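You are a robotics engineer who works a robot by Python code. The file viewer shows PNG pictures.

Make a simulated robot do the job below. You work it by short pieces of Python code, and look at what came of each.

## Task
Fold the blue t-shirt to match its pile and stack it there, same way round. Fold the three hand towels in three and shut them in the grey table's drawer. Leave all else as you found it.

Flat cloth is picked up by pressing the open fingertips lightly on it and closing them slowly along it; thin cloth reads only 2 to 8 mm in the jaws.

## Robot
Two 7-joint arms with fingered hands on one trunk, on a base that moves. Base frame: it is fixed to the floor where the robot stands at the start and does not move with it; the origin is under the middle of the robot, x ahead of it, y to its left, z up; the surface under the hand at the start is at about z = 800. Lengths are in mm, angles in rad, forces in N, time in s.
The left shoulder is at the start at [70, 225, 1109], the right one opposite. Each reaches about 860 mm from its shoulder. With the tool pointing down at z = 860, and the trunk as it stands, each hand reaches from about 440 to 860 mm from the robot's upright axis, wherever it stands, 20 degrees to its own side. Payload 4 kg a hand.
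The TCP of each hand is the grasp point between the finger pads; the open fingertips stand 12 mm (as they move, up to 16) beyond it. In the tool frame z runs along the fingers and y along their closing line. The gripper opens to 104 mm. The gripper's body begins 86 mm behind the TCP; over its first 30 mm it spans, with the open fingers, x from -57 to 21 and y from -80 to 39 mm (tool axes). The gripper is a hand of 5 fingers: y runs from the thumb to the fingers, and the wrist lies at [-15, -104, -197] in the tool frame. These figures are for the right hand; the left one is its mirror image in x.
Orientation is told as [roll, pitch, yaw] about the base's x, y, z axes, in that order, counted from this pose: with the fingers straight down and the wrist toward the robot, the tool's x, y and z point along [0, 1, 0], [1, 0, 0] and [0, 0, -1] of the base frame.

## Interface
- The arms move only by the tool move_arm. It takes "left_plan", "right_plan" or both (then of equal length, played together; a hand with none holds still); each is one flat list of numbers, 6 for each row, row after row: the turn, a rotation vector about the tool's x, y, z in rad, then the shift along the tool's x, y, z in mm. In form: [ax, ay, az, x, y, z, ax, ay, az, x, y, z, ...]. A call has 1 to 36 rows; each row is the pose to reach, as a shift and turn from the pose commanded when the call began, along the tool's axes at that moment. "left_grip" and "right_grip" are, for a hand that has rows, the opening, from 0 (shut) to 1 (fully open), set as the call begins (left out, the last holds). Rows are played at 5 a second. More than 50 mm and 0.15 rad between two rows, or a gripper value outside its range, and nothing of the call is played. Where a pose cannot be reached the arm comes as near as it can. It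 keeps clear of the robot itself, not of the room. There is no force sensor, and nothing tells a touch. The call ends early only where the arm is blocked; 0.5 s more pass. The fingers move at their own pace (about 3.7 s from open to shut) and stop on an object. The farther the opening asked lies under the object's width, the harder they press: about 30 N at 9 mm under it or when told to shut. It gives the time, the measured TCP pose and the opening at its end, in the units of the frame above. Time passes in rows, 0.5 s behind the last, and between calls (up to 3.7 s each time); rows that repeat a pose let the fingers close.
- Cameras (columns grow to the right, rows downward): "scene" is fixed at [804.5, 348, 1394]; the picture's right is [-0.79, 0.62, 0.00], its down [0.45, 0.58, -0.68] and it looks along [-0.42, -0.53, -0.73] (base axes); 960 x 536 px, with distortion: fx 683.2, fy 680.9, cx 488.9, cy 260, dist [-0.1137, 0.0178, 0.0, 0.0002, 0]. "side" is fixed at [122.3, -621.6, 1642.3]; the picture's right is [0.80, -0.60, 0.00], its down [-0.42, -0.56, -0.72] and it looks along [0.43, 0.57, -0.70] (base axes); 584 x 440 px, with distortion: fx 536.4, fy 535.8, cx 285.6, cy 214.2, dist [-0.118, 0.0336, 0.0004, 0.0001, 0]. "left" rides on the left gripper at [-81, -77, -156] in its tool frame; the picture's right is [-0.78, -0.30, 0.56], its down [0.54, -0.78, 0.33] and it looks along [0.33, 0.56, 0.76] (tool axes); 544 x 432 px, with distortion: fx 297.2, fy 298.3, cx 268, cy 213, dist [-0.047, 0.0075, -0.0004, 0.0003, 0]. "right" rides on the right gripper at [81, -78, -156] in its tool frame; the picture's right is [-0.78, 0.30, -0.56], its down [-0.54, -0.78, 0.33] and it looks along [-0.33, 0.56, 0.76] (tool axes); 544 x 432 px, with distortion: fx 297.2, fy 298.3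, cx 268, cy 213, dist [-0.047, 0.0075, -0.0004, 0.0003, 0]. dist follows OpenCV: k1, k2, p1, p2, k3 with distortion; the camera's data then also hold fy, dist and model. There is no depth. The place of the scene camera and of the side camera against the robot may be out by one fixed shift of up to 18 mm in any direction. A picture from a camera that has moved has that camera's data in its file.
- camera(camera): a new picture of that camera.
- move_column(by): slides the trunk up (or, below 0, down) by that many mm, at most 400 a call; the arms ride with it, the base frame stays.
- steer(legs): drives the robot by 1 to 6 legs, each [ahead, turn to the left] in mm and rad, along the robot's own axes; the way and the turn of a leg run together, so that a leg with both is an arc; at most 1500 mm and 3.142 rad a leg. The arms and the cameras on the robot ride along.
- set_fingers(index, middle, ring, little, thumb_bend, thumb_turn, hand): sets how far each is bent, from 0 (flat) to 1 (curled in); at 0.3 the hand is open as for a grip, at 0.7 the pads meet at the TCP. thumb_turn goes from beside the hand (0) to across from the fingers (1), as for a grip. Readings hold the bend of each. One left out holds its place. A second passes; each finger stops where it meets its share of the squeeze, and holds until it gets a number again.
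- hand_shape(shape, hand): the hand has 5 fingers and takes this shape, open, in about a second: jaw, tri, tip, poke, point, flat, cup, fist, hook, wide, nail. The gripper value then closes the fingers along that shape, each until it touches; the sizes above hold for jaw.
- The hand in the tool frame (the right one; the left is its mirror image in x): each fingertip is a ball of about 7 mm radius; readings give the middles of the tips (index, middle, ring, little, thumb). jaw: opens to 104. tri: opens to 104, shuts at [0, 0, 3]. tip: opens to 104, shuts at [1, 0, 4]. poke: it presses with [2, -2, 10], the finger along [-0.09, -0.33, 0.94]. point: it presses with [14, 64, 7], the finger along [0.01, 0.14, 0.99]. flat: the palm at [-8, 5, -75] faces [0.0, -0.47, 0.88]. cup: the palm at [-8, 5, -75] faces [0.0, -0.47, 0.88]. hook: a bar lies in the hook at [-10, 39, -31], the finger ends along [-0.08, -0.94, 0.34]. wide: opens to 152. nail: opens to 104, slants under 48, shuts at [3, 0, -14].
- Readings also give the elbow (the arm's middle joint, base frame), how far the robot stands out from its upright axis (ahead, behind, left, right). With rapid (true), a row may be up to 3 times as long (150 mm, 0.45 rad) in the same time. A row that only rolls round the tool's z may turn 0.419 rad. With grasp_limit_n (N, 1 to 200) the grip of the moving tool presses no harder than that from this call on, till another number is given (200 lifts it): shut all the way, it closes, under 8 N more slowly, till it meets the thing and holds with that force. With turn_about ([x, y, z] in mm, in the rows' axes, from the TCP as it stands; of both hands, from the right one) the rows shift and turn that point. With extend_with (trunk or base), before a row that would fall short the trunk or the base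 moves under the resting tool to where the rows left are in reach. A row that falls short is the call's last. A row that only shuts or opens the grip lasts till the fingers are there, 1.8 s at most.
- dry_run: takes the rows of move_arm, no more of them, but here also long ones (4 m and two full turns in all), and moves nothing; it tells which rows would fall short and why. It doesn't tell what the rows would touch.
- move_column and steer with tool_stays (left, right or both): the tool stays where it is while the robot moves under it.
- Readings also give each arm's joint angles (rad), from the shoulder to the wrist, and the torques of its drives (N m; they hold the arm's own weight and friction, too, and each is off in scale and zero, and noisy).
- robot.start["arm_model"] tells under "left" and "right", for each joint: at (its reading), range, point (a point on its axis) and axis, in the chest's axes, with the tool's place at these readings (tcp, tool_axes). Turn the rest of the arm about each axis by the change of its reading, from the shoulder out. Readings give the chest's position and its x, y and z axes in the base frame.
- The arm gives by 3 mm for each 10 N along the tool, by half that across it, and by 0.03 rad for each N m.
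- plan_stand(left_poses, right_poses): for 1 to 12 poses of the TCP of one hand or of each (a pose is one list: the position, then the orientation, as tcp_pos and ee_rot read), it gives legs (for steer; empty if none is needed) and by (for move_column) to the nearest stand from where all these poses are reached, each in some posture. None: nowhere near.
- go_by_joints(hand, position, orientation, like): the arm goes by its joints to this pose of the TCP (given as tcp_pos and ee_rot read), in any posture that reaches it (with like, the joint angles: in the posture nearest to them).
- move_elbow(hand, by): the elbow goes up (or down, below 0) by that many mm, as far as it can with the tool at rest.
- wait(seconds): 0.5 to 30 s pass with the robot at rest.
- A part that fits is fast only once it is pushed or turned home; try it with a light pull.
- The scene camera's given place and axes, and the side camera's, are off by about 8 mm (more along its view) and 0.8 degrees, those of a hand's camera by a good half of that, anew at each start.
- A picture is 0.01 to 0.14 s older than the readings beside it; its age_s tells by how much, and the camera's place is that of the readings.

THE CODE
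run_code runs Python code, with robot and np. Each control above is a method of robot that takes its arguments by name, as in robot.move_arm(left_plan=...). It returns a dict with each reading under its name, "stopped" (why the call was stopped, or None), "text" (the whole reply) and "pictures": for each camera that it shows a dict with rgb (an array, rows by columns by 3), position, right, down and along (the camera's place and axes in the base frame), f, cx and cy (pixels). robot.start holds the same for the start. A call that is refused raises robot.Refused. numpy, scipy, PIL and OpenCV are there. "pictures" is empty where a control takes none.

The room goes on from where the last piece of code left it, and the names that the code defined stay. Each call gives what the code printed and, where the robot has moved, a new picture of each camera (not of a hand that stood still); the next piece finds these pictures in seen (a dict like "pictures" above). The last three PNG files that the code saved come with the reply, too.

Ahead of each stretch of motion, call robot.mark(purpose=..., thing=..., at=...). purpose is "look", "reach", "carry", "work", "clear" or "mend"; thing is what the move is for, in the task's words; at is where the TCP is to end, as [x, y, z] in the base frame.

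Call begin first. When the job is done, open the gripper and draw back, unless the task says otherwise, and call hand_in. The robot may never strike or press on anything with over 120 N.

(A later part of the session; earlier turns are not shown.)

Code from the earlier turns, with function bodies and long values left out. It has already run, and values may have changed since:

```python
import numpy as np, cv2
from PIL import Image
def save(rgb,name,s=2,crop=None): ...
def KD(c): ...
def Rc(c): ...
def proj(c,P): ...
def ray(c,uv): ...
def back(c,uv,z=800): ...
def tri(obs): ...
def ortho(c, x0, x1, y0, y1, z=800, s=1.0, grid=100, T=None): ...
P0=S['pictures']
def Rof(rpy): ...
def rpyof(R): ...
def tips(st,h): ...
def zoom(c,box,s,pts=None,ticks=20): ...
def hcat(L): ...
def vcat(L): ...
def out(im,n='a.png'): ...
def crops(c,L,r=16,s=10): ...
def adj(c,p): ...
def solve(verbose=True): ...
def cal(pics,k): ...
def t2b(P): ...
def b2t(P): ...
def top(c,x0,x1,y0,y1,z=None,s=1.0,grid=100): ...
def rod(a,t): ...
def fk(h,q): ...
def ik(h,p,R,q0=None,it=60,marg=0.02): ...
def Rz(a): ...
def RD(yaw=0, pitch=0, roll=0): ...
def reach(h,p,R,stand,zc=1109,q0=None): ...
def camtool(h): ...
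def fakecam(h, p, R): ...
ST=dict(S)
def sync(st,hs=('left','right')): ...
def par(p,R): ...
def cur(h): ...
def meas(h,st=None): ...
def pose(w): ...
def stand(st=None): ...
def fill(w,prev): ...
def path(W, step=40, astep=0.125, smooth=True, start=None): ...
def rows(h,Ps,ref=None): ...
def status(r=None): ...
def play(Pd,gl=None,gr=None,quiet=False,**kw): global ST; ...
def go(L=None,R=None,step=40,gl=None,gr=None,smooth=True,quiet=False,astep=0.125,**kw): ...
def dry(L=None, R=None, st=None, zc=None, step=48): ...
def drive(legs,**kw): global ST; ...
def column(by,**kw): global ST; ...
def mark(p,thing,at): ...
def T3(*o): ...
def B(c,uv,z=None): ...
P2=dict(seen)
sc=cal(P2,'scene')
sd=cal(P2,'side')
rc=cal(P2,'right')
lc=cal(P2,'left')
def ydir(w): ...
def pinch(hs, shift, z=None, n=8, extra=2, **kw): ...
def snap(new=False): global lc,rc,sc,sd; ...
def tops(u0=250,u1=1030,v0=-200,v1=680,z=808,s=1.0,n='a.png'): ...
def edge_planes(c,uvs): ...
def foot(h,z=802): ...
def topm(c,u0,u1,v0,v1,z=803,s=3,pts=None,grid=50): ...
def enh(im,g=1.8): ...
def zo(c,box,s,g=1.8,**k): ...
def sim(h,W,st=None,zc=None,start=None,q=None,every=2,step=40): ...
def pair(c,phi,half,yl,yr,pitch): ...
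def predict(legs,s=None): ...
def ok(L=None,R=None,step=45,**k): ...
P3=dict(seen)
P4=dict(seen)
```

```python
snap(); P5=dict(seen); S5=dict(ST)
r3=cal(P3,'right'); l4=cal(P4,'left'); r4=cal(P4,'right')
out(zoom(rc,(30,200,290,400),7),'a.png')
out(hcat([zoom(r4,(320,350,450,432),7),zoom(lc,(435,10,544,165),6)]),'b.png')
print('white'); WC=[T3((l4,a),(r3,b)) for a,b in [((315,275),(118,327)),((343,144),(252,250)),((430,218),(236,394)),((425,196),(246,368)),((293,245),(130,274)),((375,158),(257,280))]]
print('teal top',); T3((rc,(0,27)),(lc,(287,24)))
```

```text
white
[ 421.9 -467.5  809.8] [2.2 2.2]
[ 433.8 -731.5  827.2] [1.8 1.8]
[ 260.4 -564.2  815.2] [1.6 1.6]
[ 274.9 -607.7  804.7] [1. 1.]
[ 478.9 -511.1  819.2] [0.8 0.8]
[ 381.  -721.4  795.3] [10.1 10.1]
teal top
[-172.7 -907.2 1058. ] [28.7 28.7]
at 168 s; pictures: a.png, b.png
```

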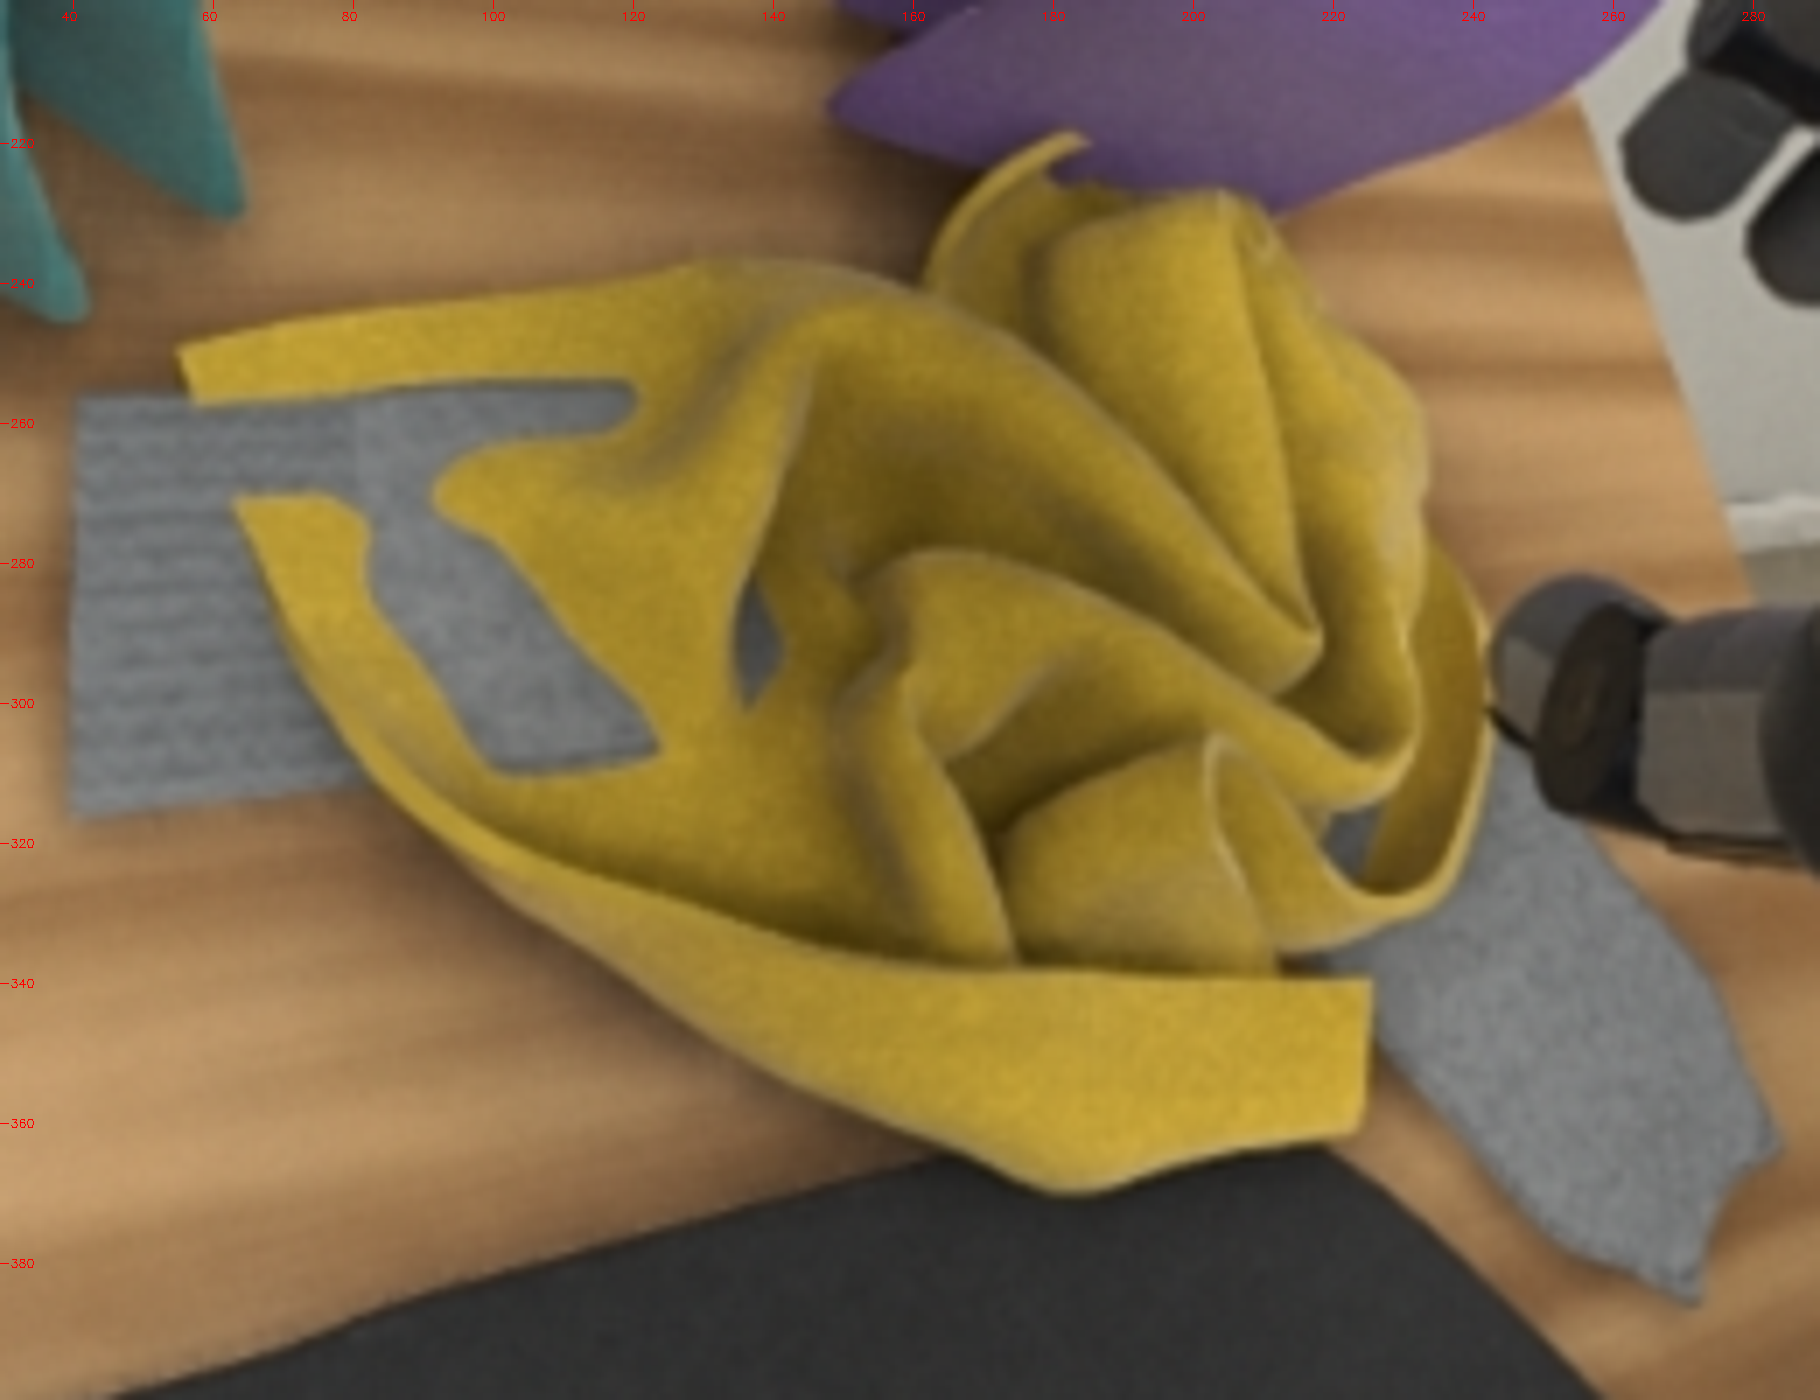

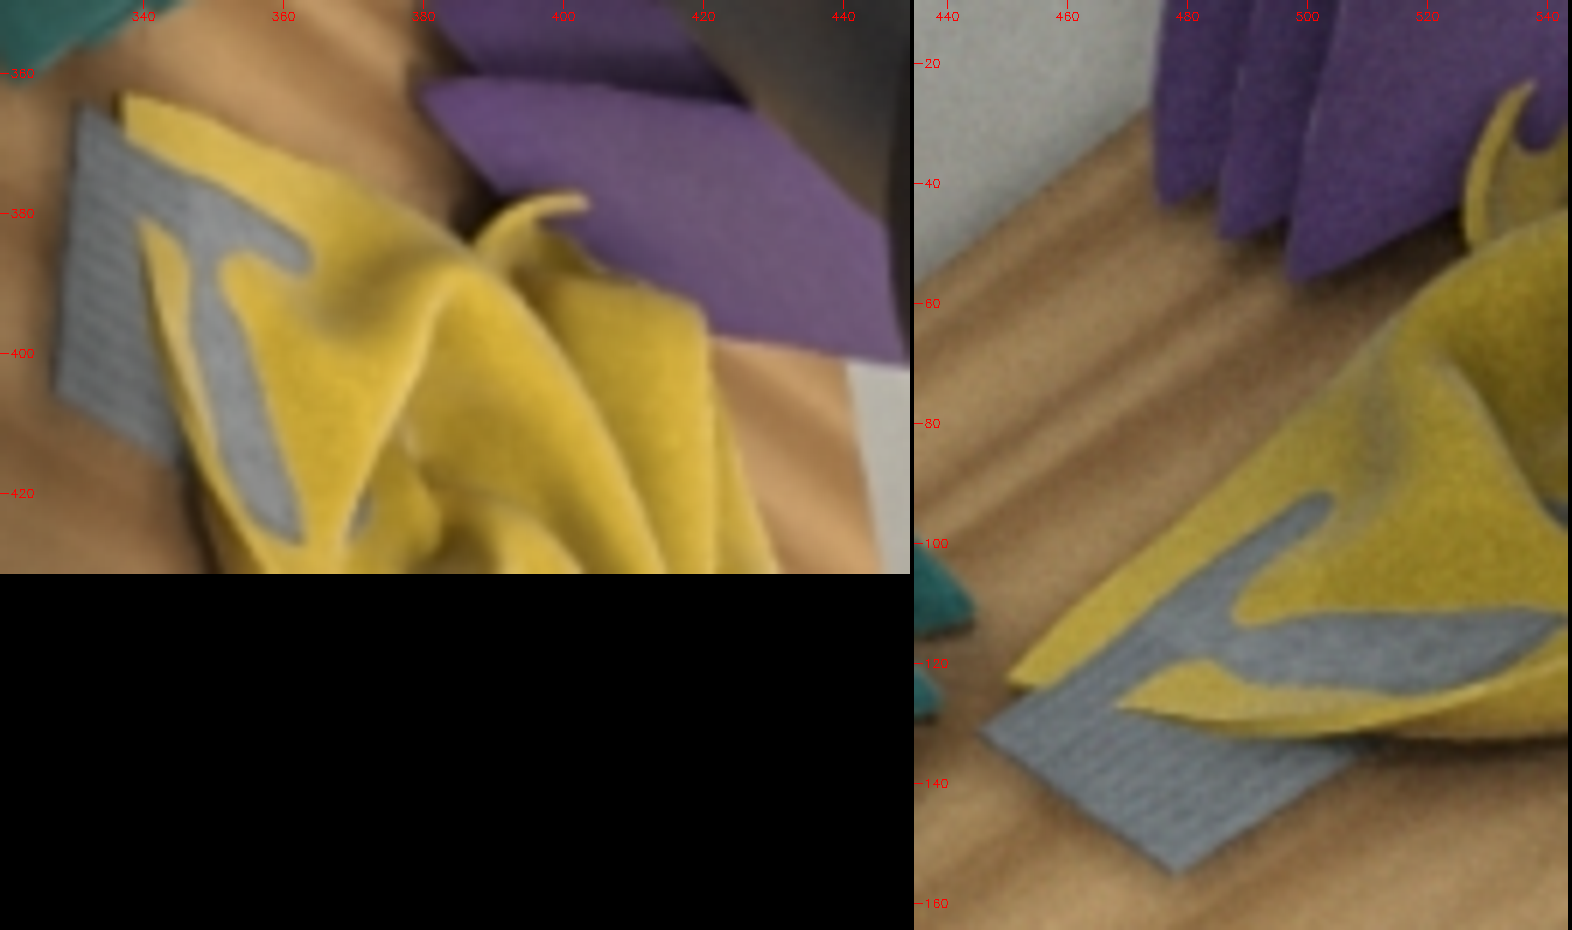

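```python
def vert(c,base,tp):
    p=back(c,[base],800)[0]; zs=np.arange(800,1350,2); uv=proj(c,np.c_[np.full(len(zs),p[0]),np.full(len(zs),p[1]),zs]); d=np.linalg.norm(uv-tp,axis=1); i=np.argmin(d); print('base',b2t(p).round(),'height',zs[i]-800,'miss px',d[i].round())
vert(rc,(148,214),(268,122));vert(rc,(212,231),(318,141));vert(rc,(64,230),(88,37));vert(rc,(42,245),(53,38));vert(lc,(387,151),(287,24))
print(B(lc,[(387,151),(433,146),(439,127),(444,113)],800))
E=B(rc,[(55,249),(63,271),(78,302),(100,320),(135,333),(170,338),(225,340)],812); print(E, np.linalg.norm(np.diff(E,axis=0),axis=1).sum())
T3((rc,(55,249)),(lc,(450,123)),(r4,(337,363)));T3((rc,(184,220)),(lc,(537,23)),(r4,(403,378)))
out(hcat([zoom(rc,(0,0,340,280),3),zoom(lc,(270,0,544,200),3)]))
```

```text
base [-402. -902.  800.] height 264 miss px 45.0
base [-520. -872.  800.] height 274 miss px 10.0
base [-279. -868.  800.] height 286 miss px 46.0
base [-254. -845.  800.] height 292 miss px 49.0
base [-167. -876.  800.] height 272 miss px 21.0
[[-166.9 -875.6  800. ]
 [-221.7 -820.   800. ]
 [-251.4 -847.5  800. ]
 [-275.  -867.9  800. ]]
[[-266.3 -833.5  812. ]
 [-274.3 -802.9  812. ]
 [-288.7 -761.3  812. ]
 [-311.4 -735.4  812. ]
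 [-350.9 -711.8  812. ]
 [-395.8 -696.   812. ]
 [-480.8 -674.7  812. ]] 291.330213088283
[-266.9 -839.   802.3] [1.2 1.6 1.7]
[-451.2 -880.1  826.3] [2.3 0.7 2.9]
at 168 s; pictures: a.png
```

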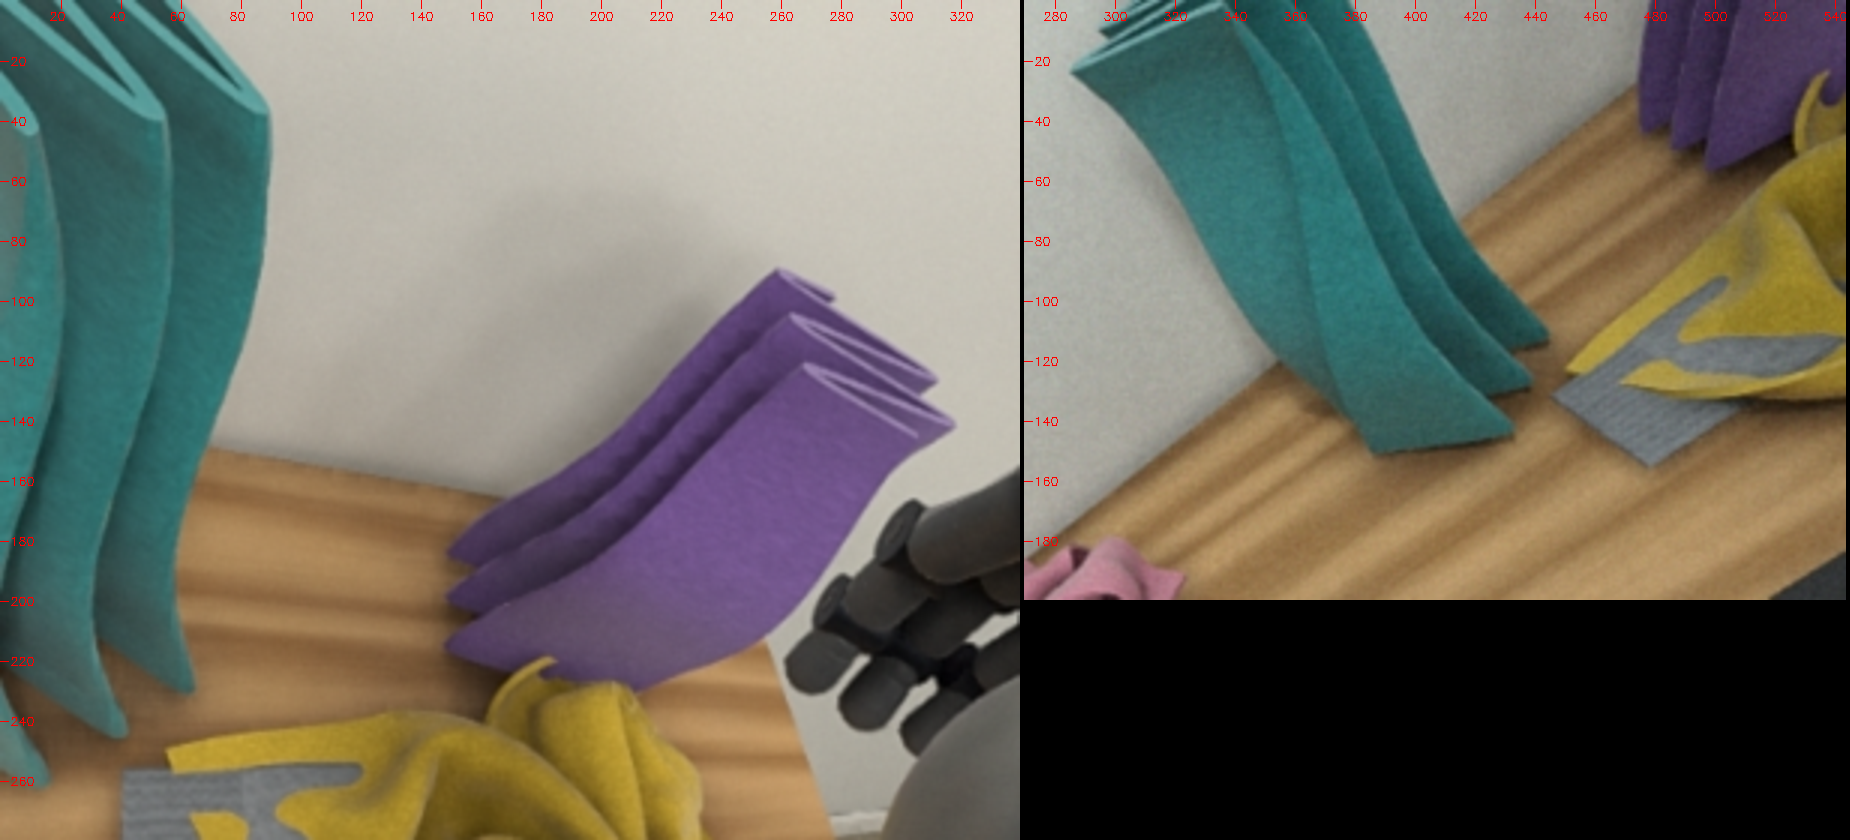

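```python
def patch(c,uv,dist,size=110,s=4,g=2.0):
    f=c['f']; r=int(size/2*f/dist); u,v=uv; H,W=c['rgb'].shape[:2]
    x0=int(np.clip(u-r,0,W-2*r));y0=int(np.clip(v-r,0,H-2*r))
    im=c['rgb'][y0:y0+2*r,x0:x0+2*r]; return enh(np.array(Image.fromarray(im).resize((size*s,size*s),Image.BICUBIC)),g)
def dist(c,p): return float((t2b(p)-c['position'])@c['along'])
r0=cal(P0,'right'); 
row1=[patch(r0,(355,395),dist(r0,(660,-230,810))),patch(r3,(160,295),dist(r3,(450,-520,820))),patch(rc,(215,300),dist(rc,(-500,-740,825))),patch(rc,(48,40),dist(rc,(-230,-860,1080)))]
row2=[patch(rc,(285,125),dist(rc,(-480,-900,1070))),patch(r4,(215,245),dist(r4,(50,-900,825))),patch(l4,(320,230),dist(l4,(450,-530,820))),patch(lc,(320,40),dist(lc,(-170,-880,1050)))]
out(vcat([hcat(row1),hcat(row2)]))
print(B(rc,[(305,145),(268,122),(318,141),(264,105),(312,127),(260,90),(277,99)],1070))
print(B(rc,[(148,184),(148,200),(148,214)],800))
```

```text
[[-496.7 -848.7 1070. ]
 [-440.3 -868.3 1070. ]
 [-535.5 -867.1 1070. ]
 [-447.3 -899.9 1070. ]
 [-538.9 -894.9 1070. ]
 [-453.  -930.3 1070. ]
 [-482.6 -927.1 1070. ]]
[[-410.9 -965.4  800. ]
 [-405.8 -930.5  800. ]
 [-401.6 -901.9  800. ]]
at 168 s; pictures: a.png
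```

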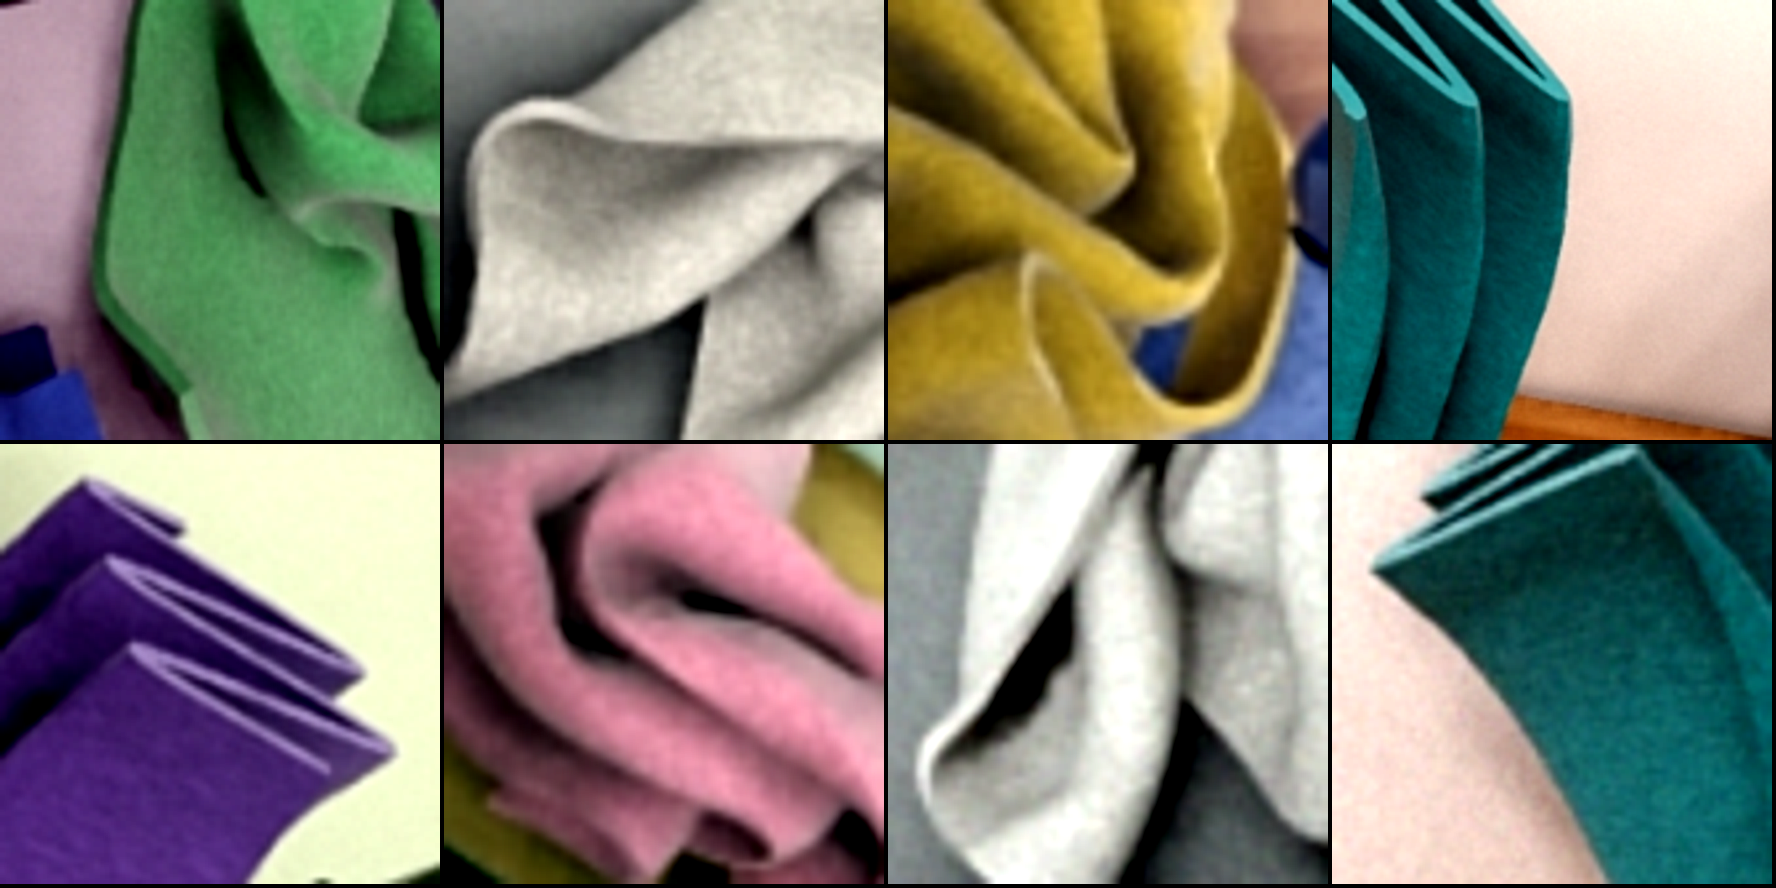

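```python
L=[(330,-170,1070,-38,15,0)];R=[(330,-560,1000,-20,8,0),(428,-490,868,10,0,0)]
mark('reach','white hand towel',R[-1])
drive([[0,np.radians(42)]])
L=[(300,-260,1065,-45,15,0),(330,-170,1070,-38,15,0)]
if ok(L=L,R=R+[],v=1) and ok(R=R+[(428,-486,811)]):
    go(L=L,R=R,step=[42,30],gr=0.4)
    snap(True)
    out(hcat([topm(rc,360,540,-600,-420,pts=b2t(foot('right')),s=4,z=812),zoom(rc,(130,130,400,400),3)]))
```

```text
left [ 282.4 -362.7 1059.   -51.5   15.2   -0.1] gap 38.2 q [ 0.93  0.24 -0.87  2.14  0.35 -1.78  0.81] elbow [ 309.  -23. 1023.]
right [ 123.3 -673.3 1095.3  -81.8   14.     0. ] gap 39.0 q [ 1.21  0.98 -0.94  2.05  0.56 -2.02  1.43] elbow [-185. -627. 1146.]
stand [-130.2  -77.   -33.3] chest z 1205.2 stopped None t 171.1
dry: 13 rows; left hand would fall short: row 12, 13 (row 12: joint 4 at its end (1 is at the shoulder); short by 18.0 mm and 0.017 rad; the last pose is in reach with the trunk moved by -100.0 mm; with extend_with the robot looks for a place from which the rows are in reac
at 171 s; pictures: scene, right, left, side
```

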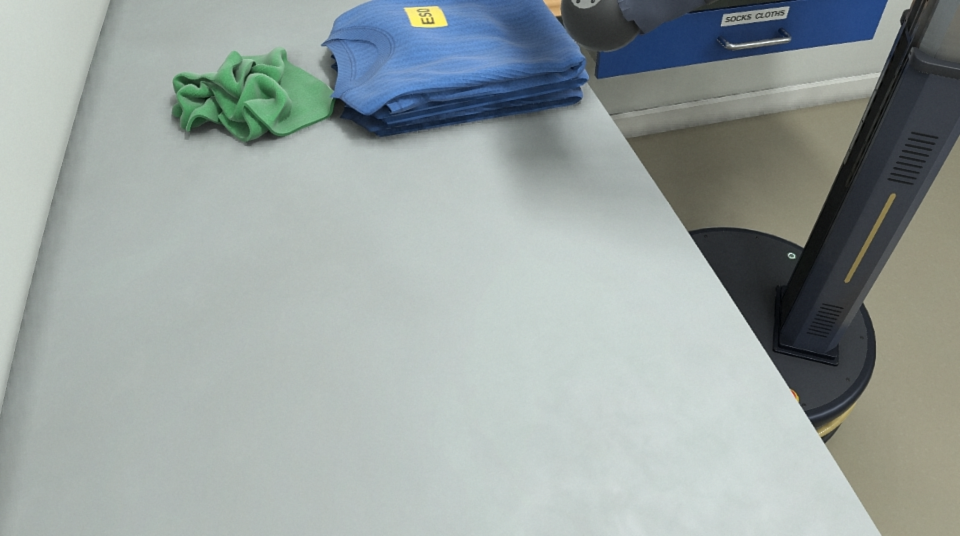

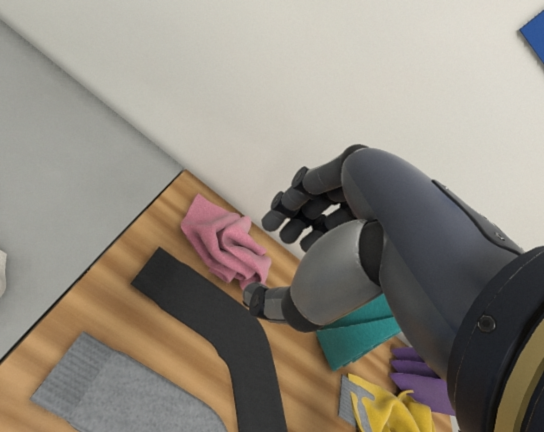

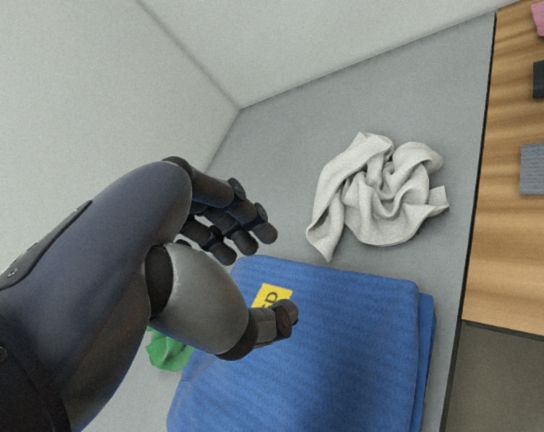

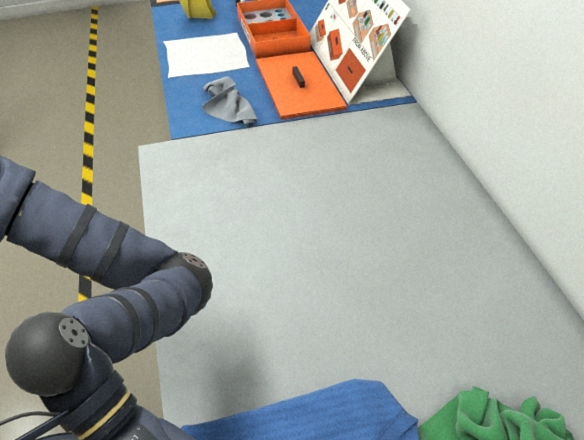

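```python
L=[(380,-260,1065,-46,15,0),(460,-170,1065,-42,15,0)]
if ok(L=L,R=R) and ok(R=R+[(428,-486,811)]):
    go(L=L,R=R,step=[42,30],gr=0.4)
    snap(True)
    out(hcat([topm(rc,360,540,-600,-420,pts=b2t(foot('right')),s=4,z=812),zoom(rc,(130,130,400,400),3)]))
```

```text
left [ 459.6 -170.7 1065.8  -42.3   15.1   -0.1] gap 38.2 q [ 0.68  0.84 -0.35  2.17  0.75 -1.49  0.56] elbow [ 314.  187. 1041.]
right [ 427.5 -490.4  868.5   10.    -0.    -0.1] gap 41.6 q [ 1.14  0.25 -1.15  0.96  1.16 -0.93 -0.16] elbow [  16. -519. 1077.]
stand [-130.2  -77.   -33.3] chest z 1204.7 stopped None t 174.7
at 175 s; pictures: scene, right, left, side, a.png
```

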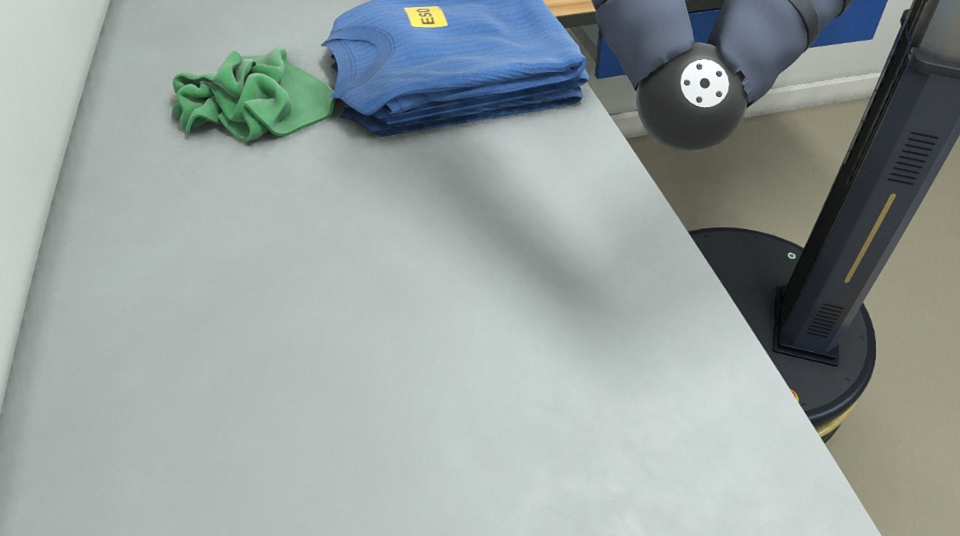

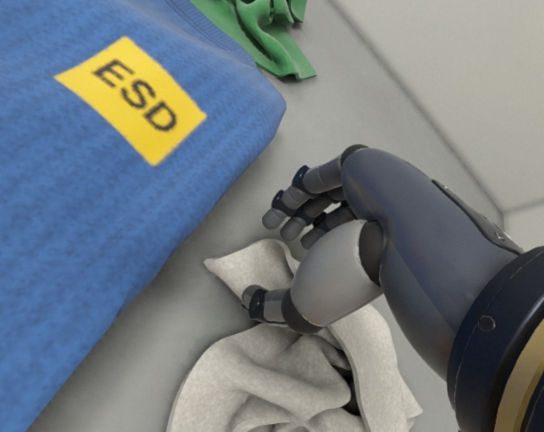

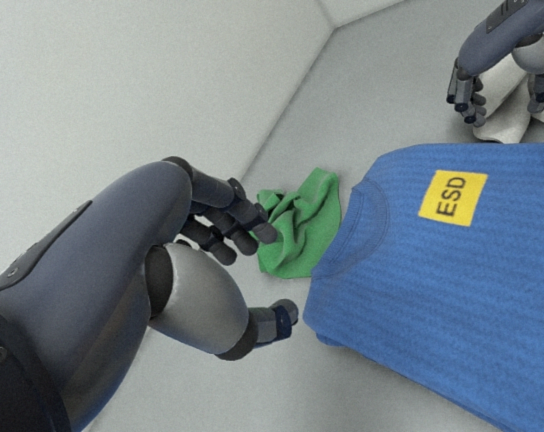

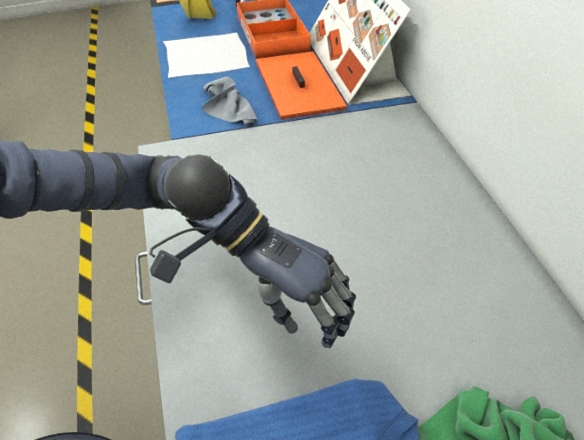

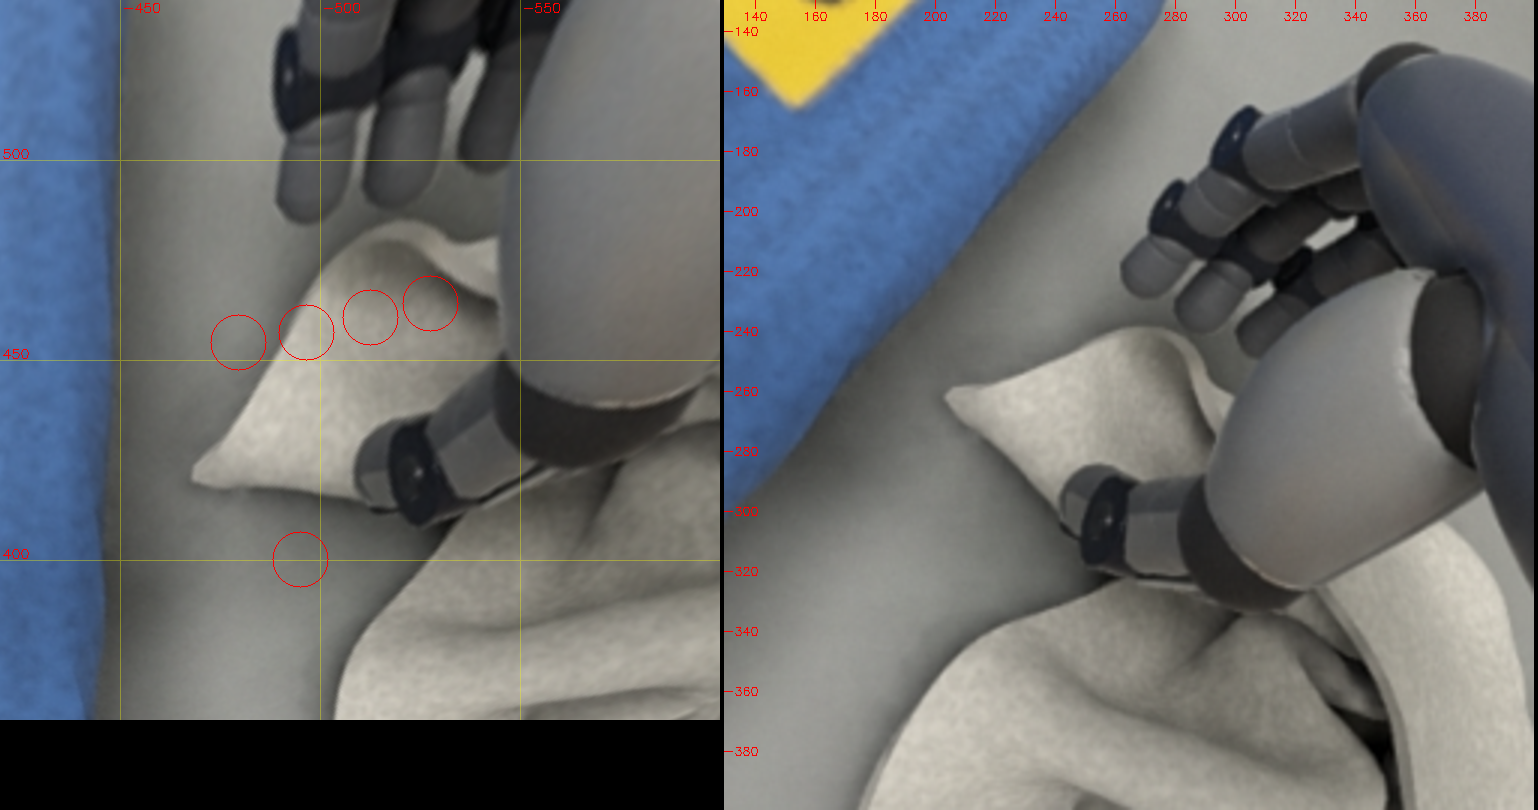

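```python
go(R=[(437,-487,825,10),(437,-486,810.5)],step=[20,8],quiet=True)
pinch(['right'],0,z=810.5,n=7,extra=1)
mark('carry','white hand towel',(400,-560,1250))
go(R=[(432,-505,860,8),(420,-545,960,0,8)],step=28)
```

```text
left [ 459.4 -170.1 1065.9  -42.2   15.1   -0.1] gap 38.2 q [ 0.68  0.84 -0.35  2.17  0.75 -1.49  0.56] elbow [ 314.  187. 1041.]
right [ 436.5 -486.5  812.7   10.    -0.1   -0.1] gap 0.0 q [ 1.08  0.15 -1.14  0.77  1.17 -0.82 -0.28] elbow [  31. -491. 1058.]
stand [-130.2  -77.   -33.3] chest z 1204.6 stopped None t 178.2
left [ 460.2 -170.3 1065.4  -42.2   15.1   -0.1] gap 38.2 q [ 0.68  0.84 -0.35  2.17  0.75 -1.49  0.56] elbow [ 314.  187. 1041.]
right [ 420.  -545.2  960.5    0.1    8.1    0.2] gap 0.0 q [ 1.2   0.42 -1.09  1.18  1.08 -0.94  0.08] elbow [ -20. -561. 1102.]
stand [-130.2  -77.   -33.3] chest z 1204.9 stopped None t 180.2
at 180 s; pictures: scene, right, side
```

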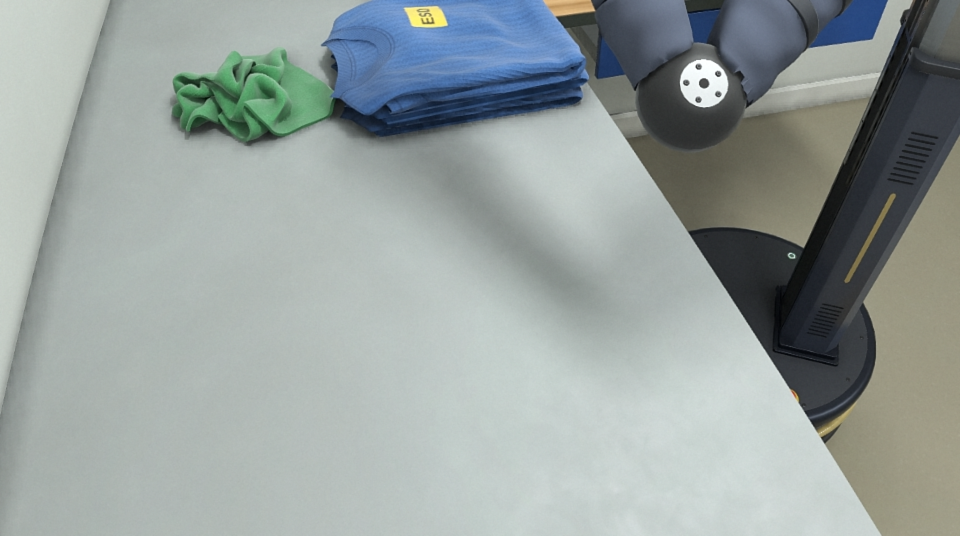

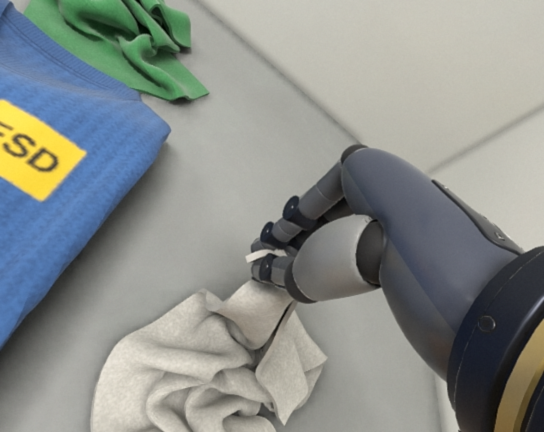

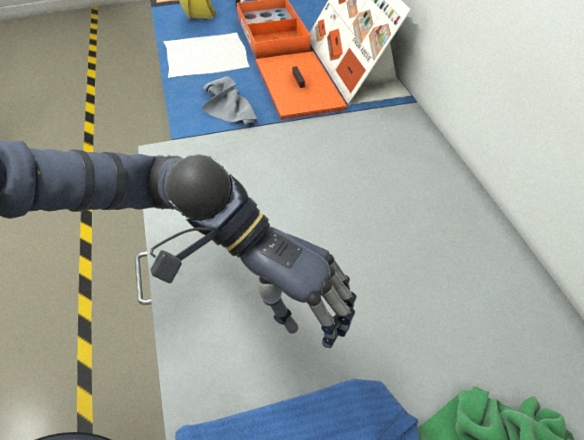

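```python
R=[(400,-590,1200,-8,35,0),(390,-590,1480,-12,62,0)]
if ok(R=R): go(R=R,step=40)
```

```text
left [ 460.1 -170.8 1065.4  -42.2   15.1   -0.1] gap 38.2 q [ 0.68  0.84 -0.35  2.17  0.74 -1.49  0.56] elbow [ 314.  187. 1041.]
right [ 389.4 -590.  1479.6  -12.    62.     0.1] gap 0.0 q [ 1.66  0.51 -0.76  1.36  0.8  -0.79  0.41] elbow [ -36. -588. 1247.]
stand [-130.2  -77.   -33.3] chest z 1205.1 stopped None t 183.5
at 184 s; pictures: scene, right, side
```

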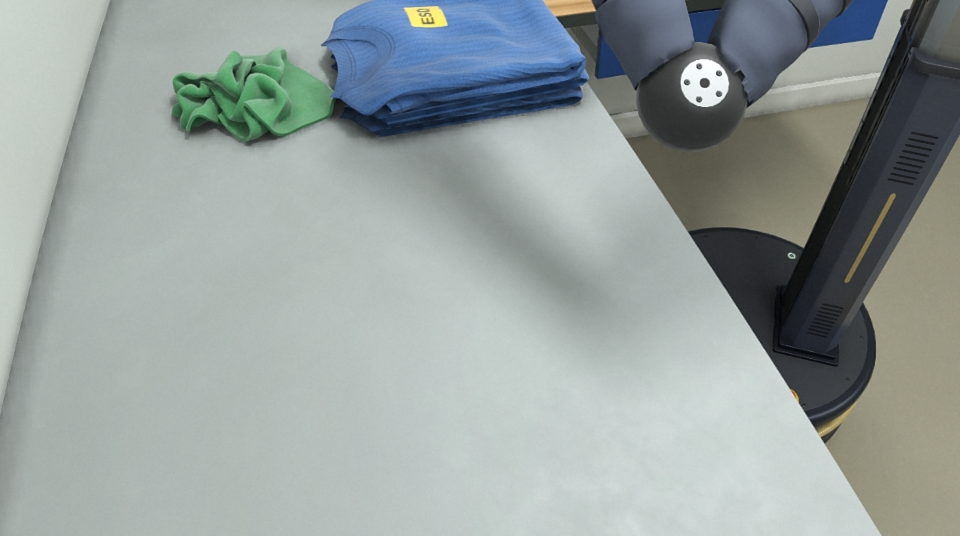

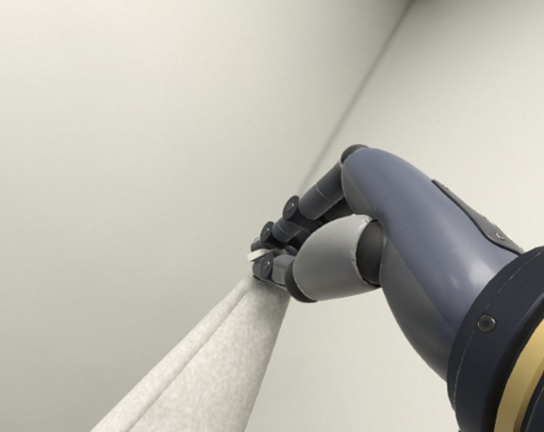

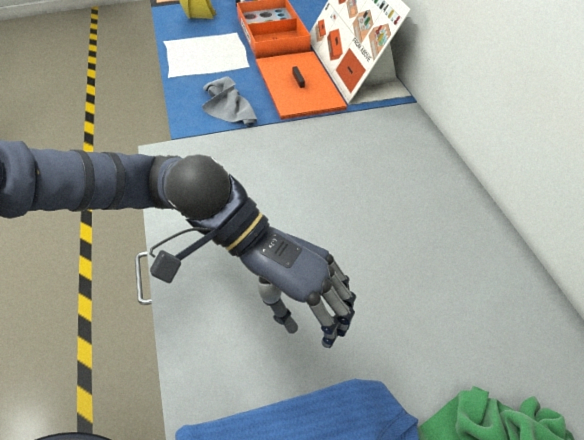

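```python
status()
snap(new=True)
out(hcat([sc['rgb'],sd['rgb']]) if isinstance(sc,dict) else None,'a.png')
out(hcat([lc['rgb'],rc['rgb']]),'b.png')
```

```text
left [ 460.1 -170.8 1065.4  -42.2   15.1   -0.1] gap 38.2 q [ 0.68  0.84 -0.35  2.17  0.74 -1.49  0.56] elbow [ 314.  187. 1041.]
right [ 389.4 -590.  1479.6  -12.    62.     0.1] gap 0.0 q [ 1.66  0.51 -0.76  1.36  0.8  -0.79  0.41] elbow [ -36. -588. 1247.]
stand [-130.2  -77.   -33.3] chest z 1205.1 stopped None t 183.5
at 189 s; pictures: a.png, b.png
```

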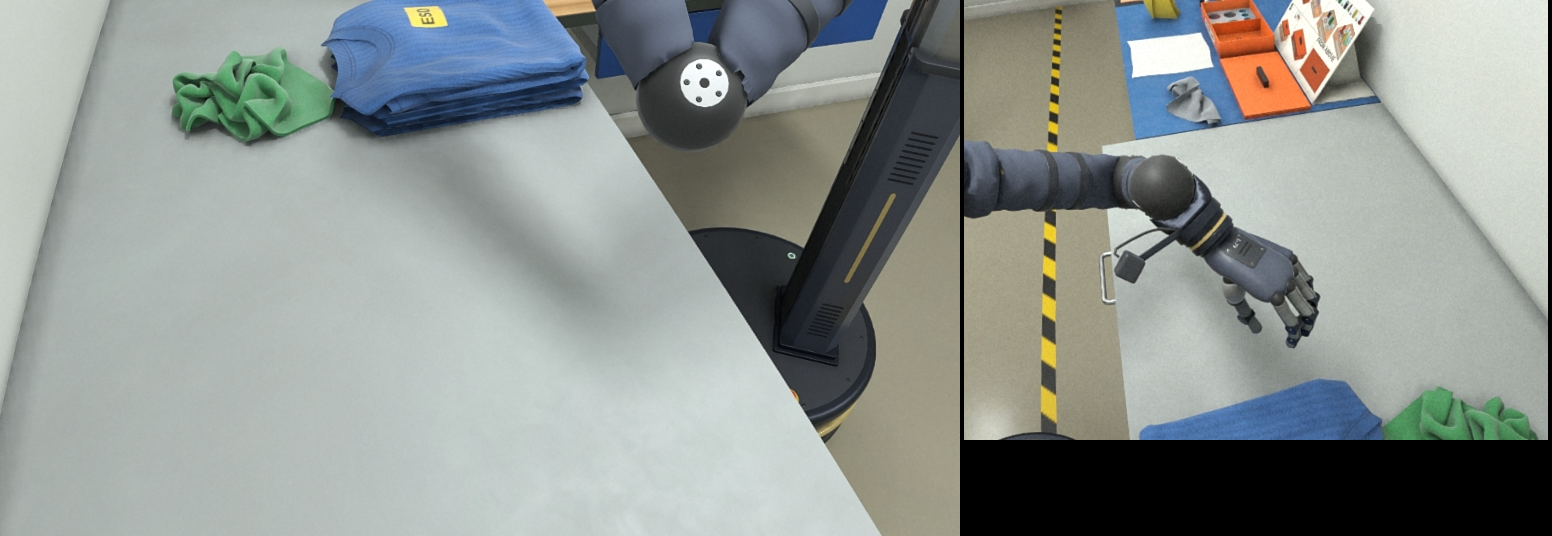

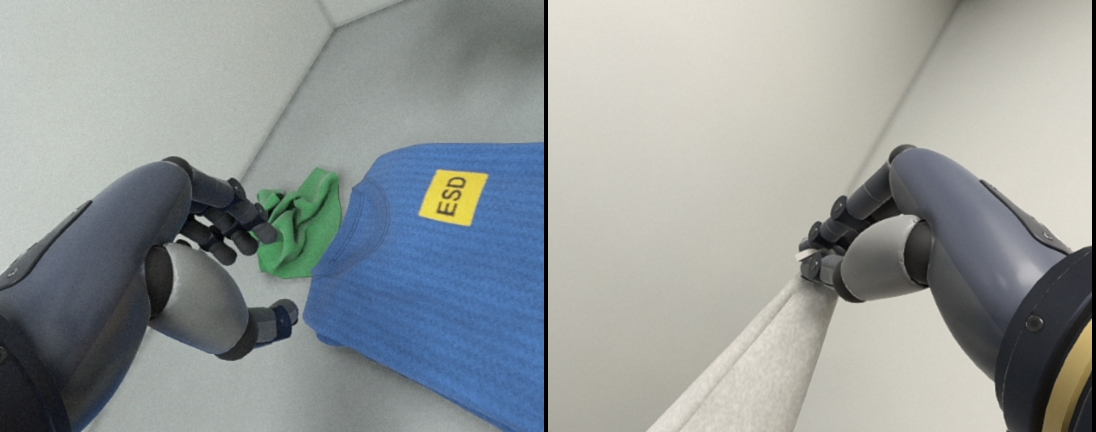

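```python
S=robot.start['pictures']
out(hcat([S['scene']['rgb'],S['side']['rgb']]),'a.png')
out(hcat([S['left']['rgb'],S['right']['rgb']]),'b.png')
print({k:list(globals()[k].keys()) for k in ('P0','P1','P2','P3','P4','P5')})
```

```text
{'P0': ['scene', 'right', 'left', 'side'], 'P1': ['scene', 'right', 'left', 'side'], 'P2': ['scene', 'right', 'left', 'side'], 'P3': ['scene', 'right', 'left', 'side'], 'P4': ['scene', 'right', 'left', 'side'], 'P5': ['scene', 'right', 'left', 'side']}
at 189 s; pictures: a.png, b.png
```

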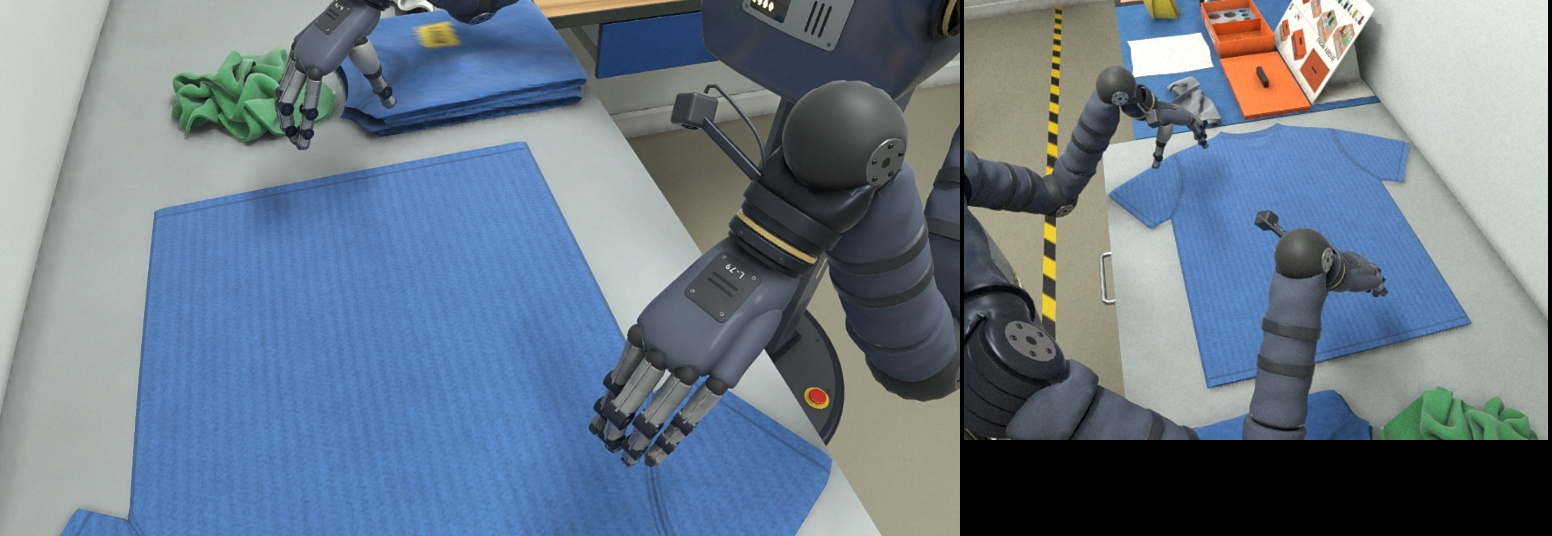

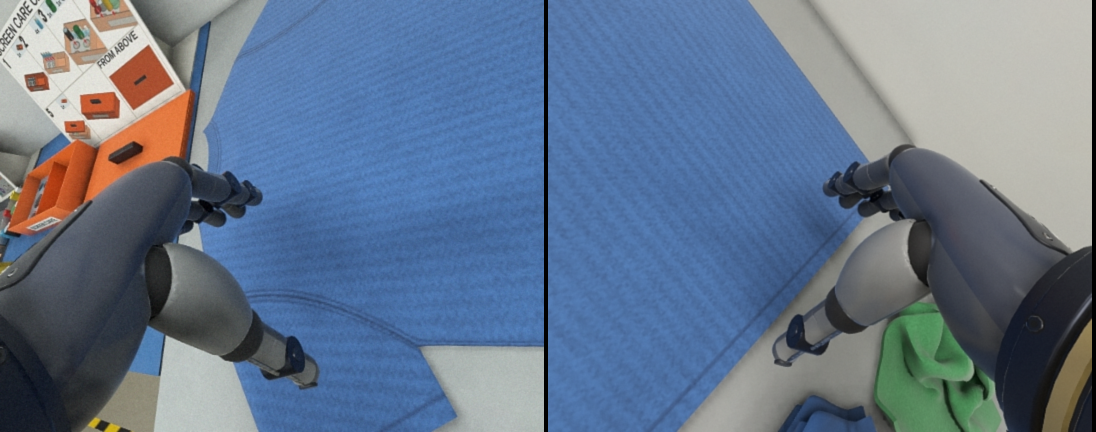

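```python
def big(im,s=1.6): return cv2.resize(im,None,fx=s,fy=s,interpolation=cv2.INTER_CUBIC)
out(hcat([big(P3['left']['rgb']),big(P3['right']['rgb'])]),'a.png')
out(hcat([big(P4['left']['rgb']),big(P4['right']['rgb'])]),'b.png')
out(hcat([big(P5['left']['rgb']),big(P5['right']['rgb'])]),'c.png')
```

```text
at 189 s; pictures: a.png, b.png, c.png
```

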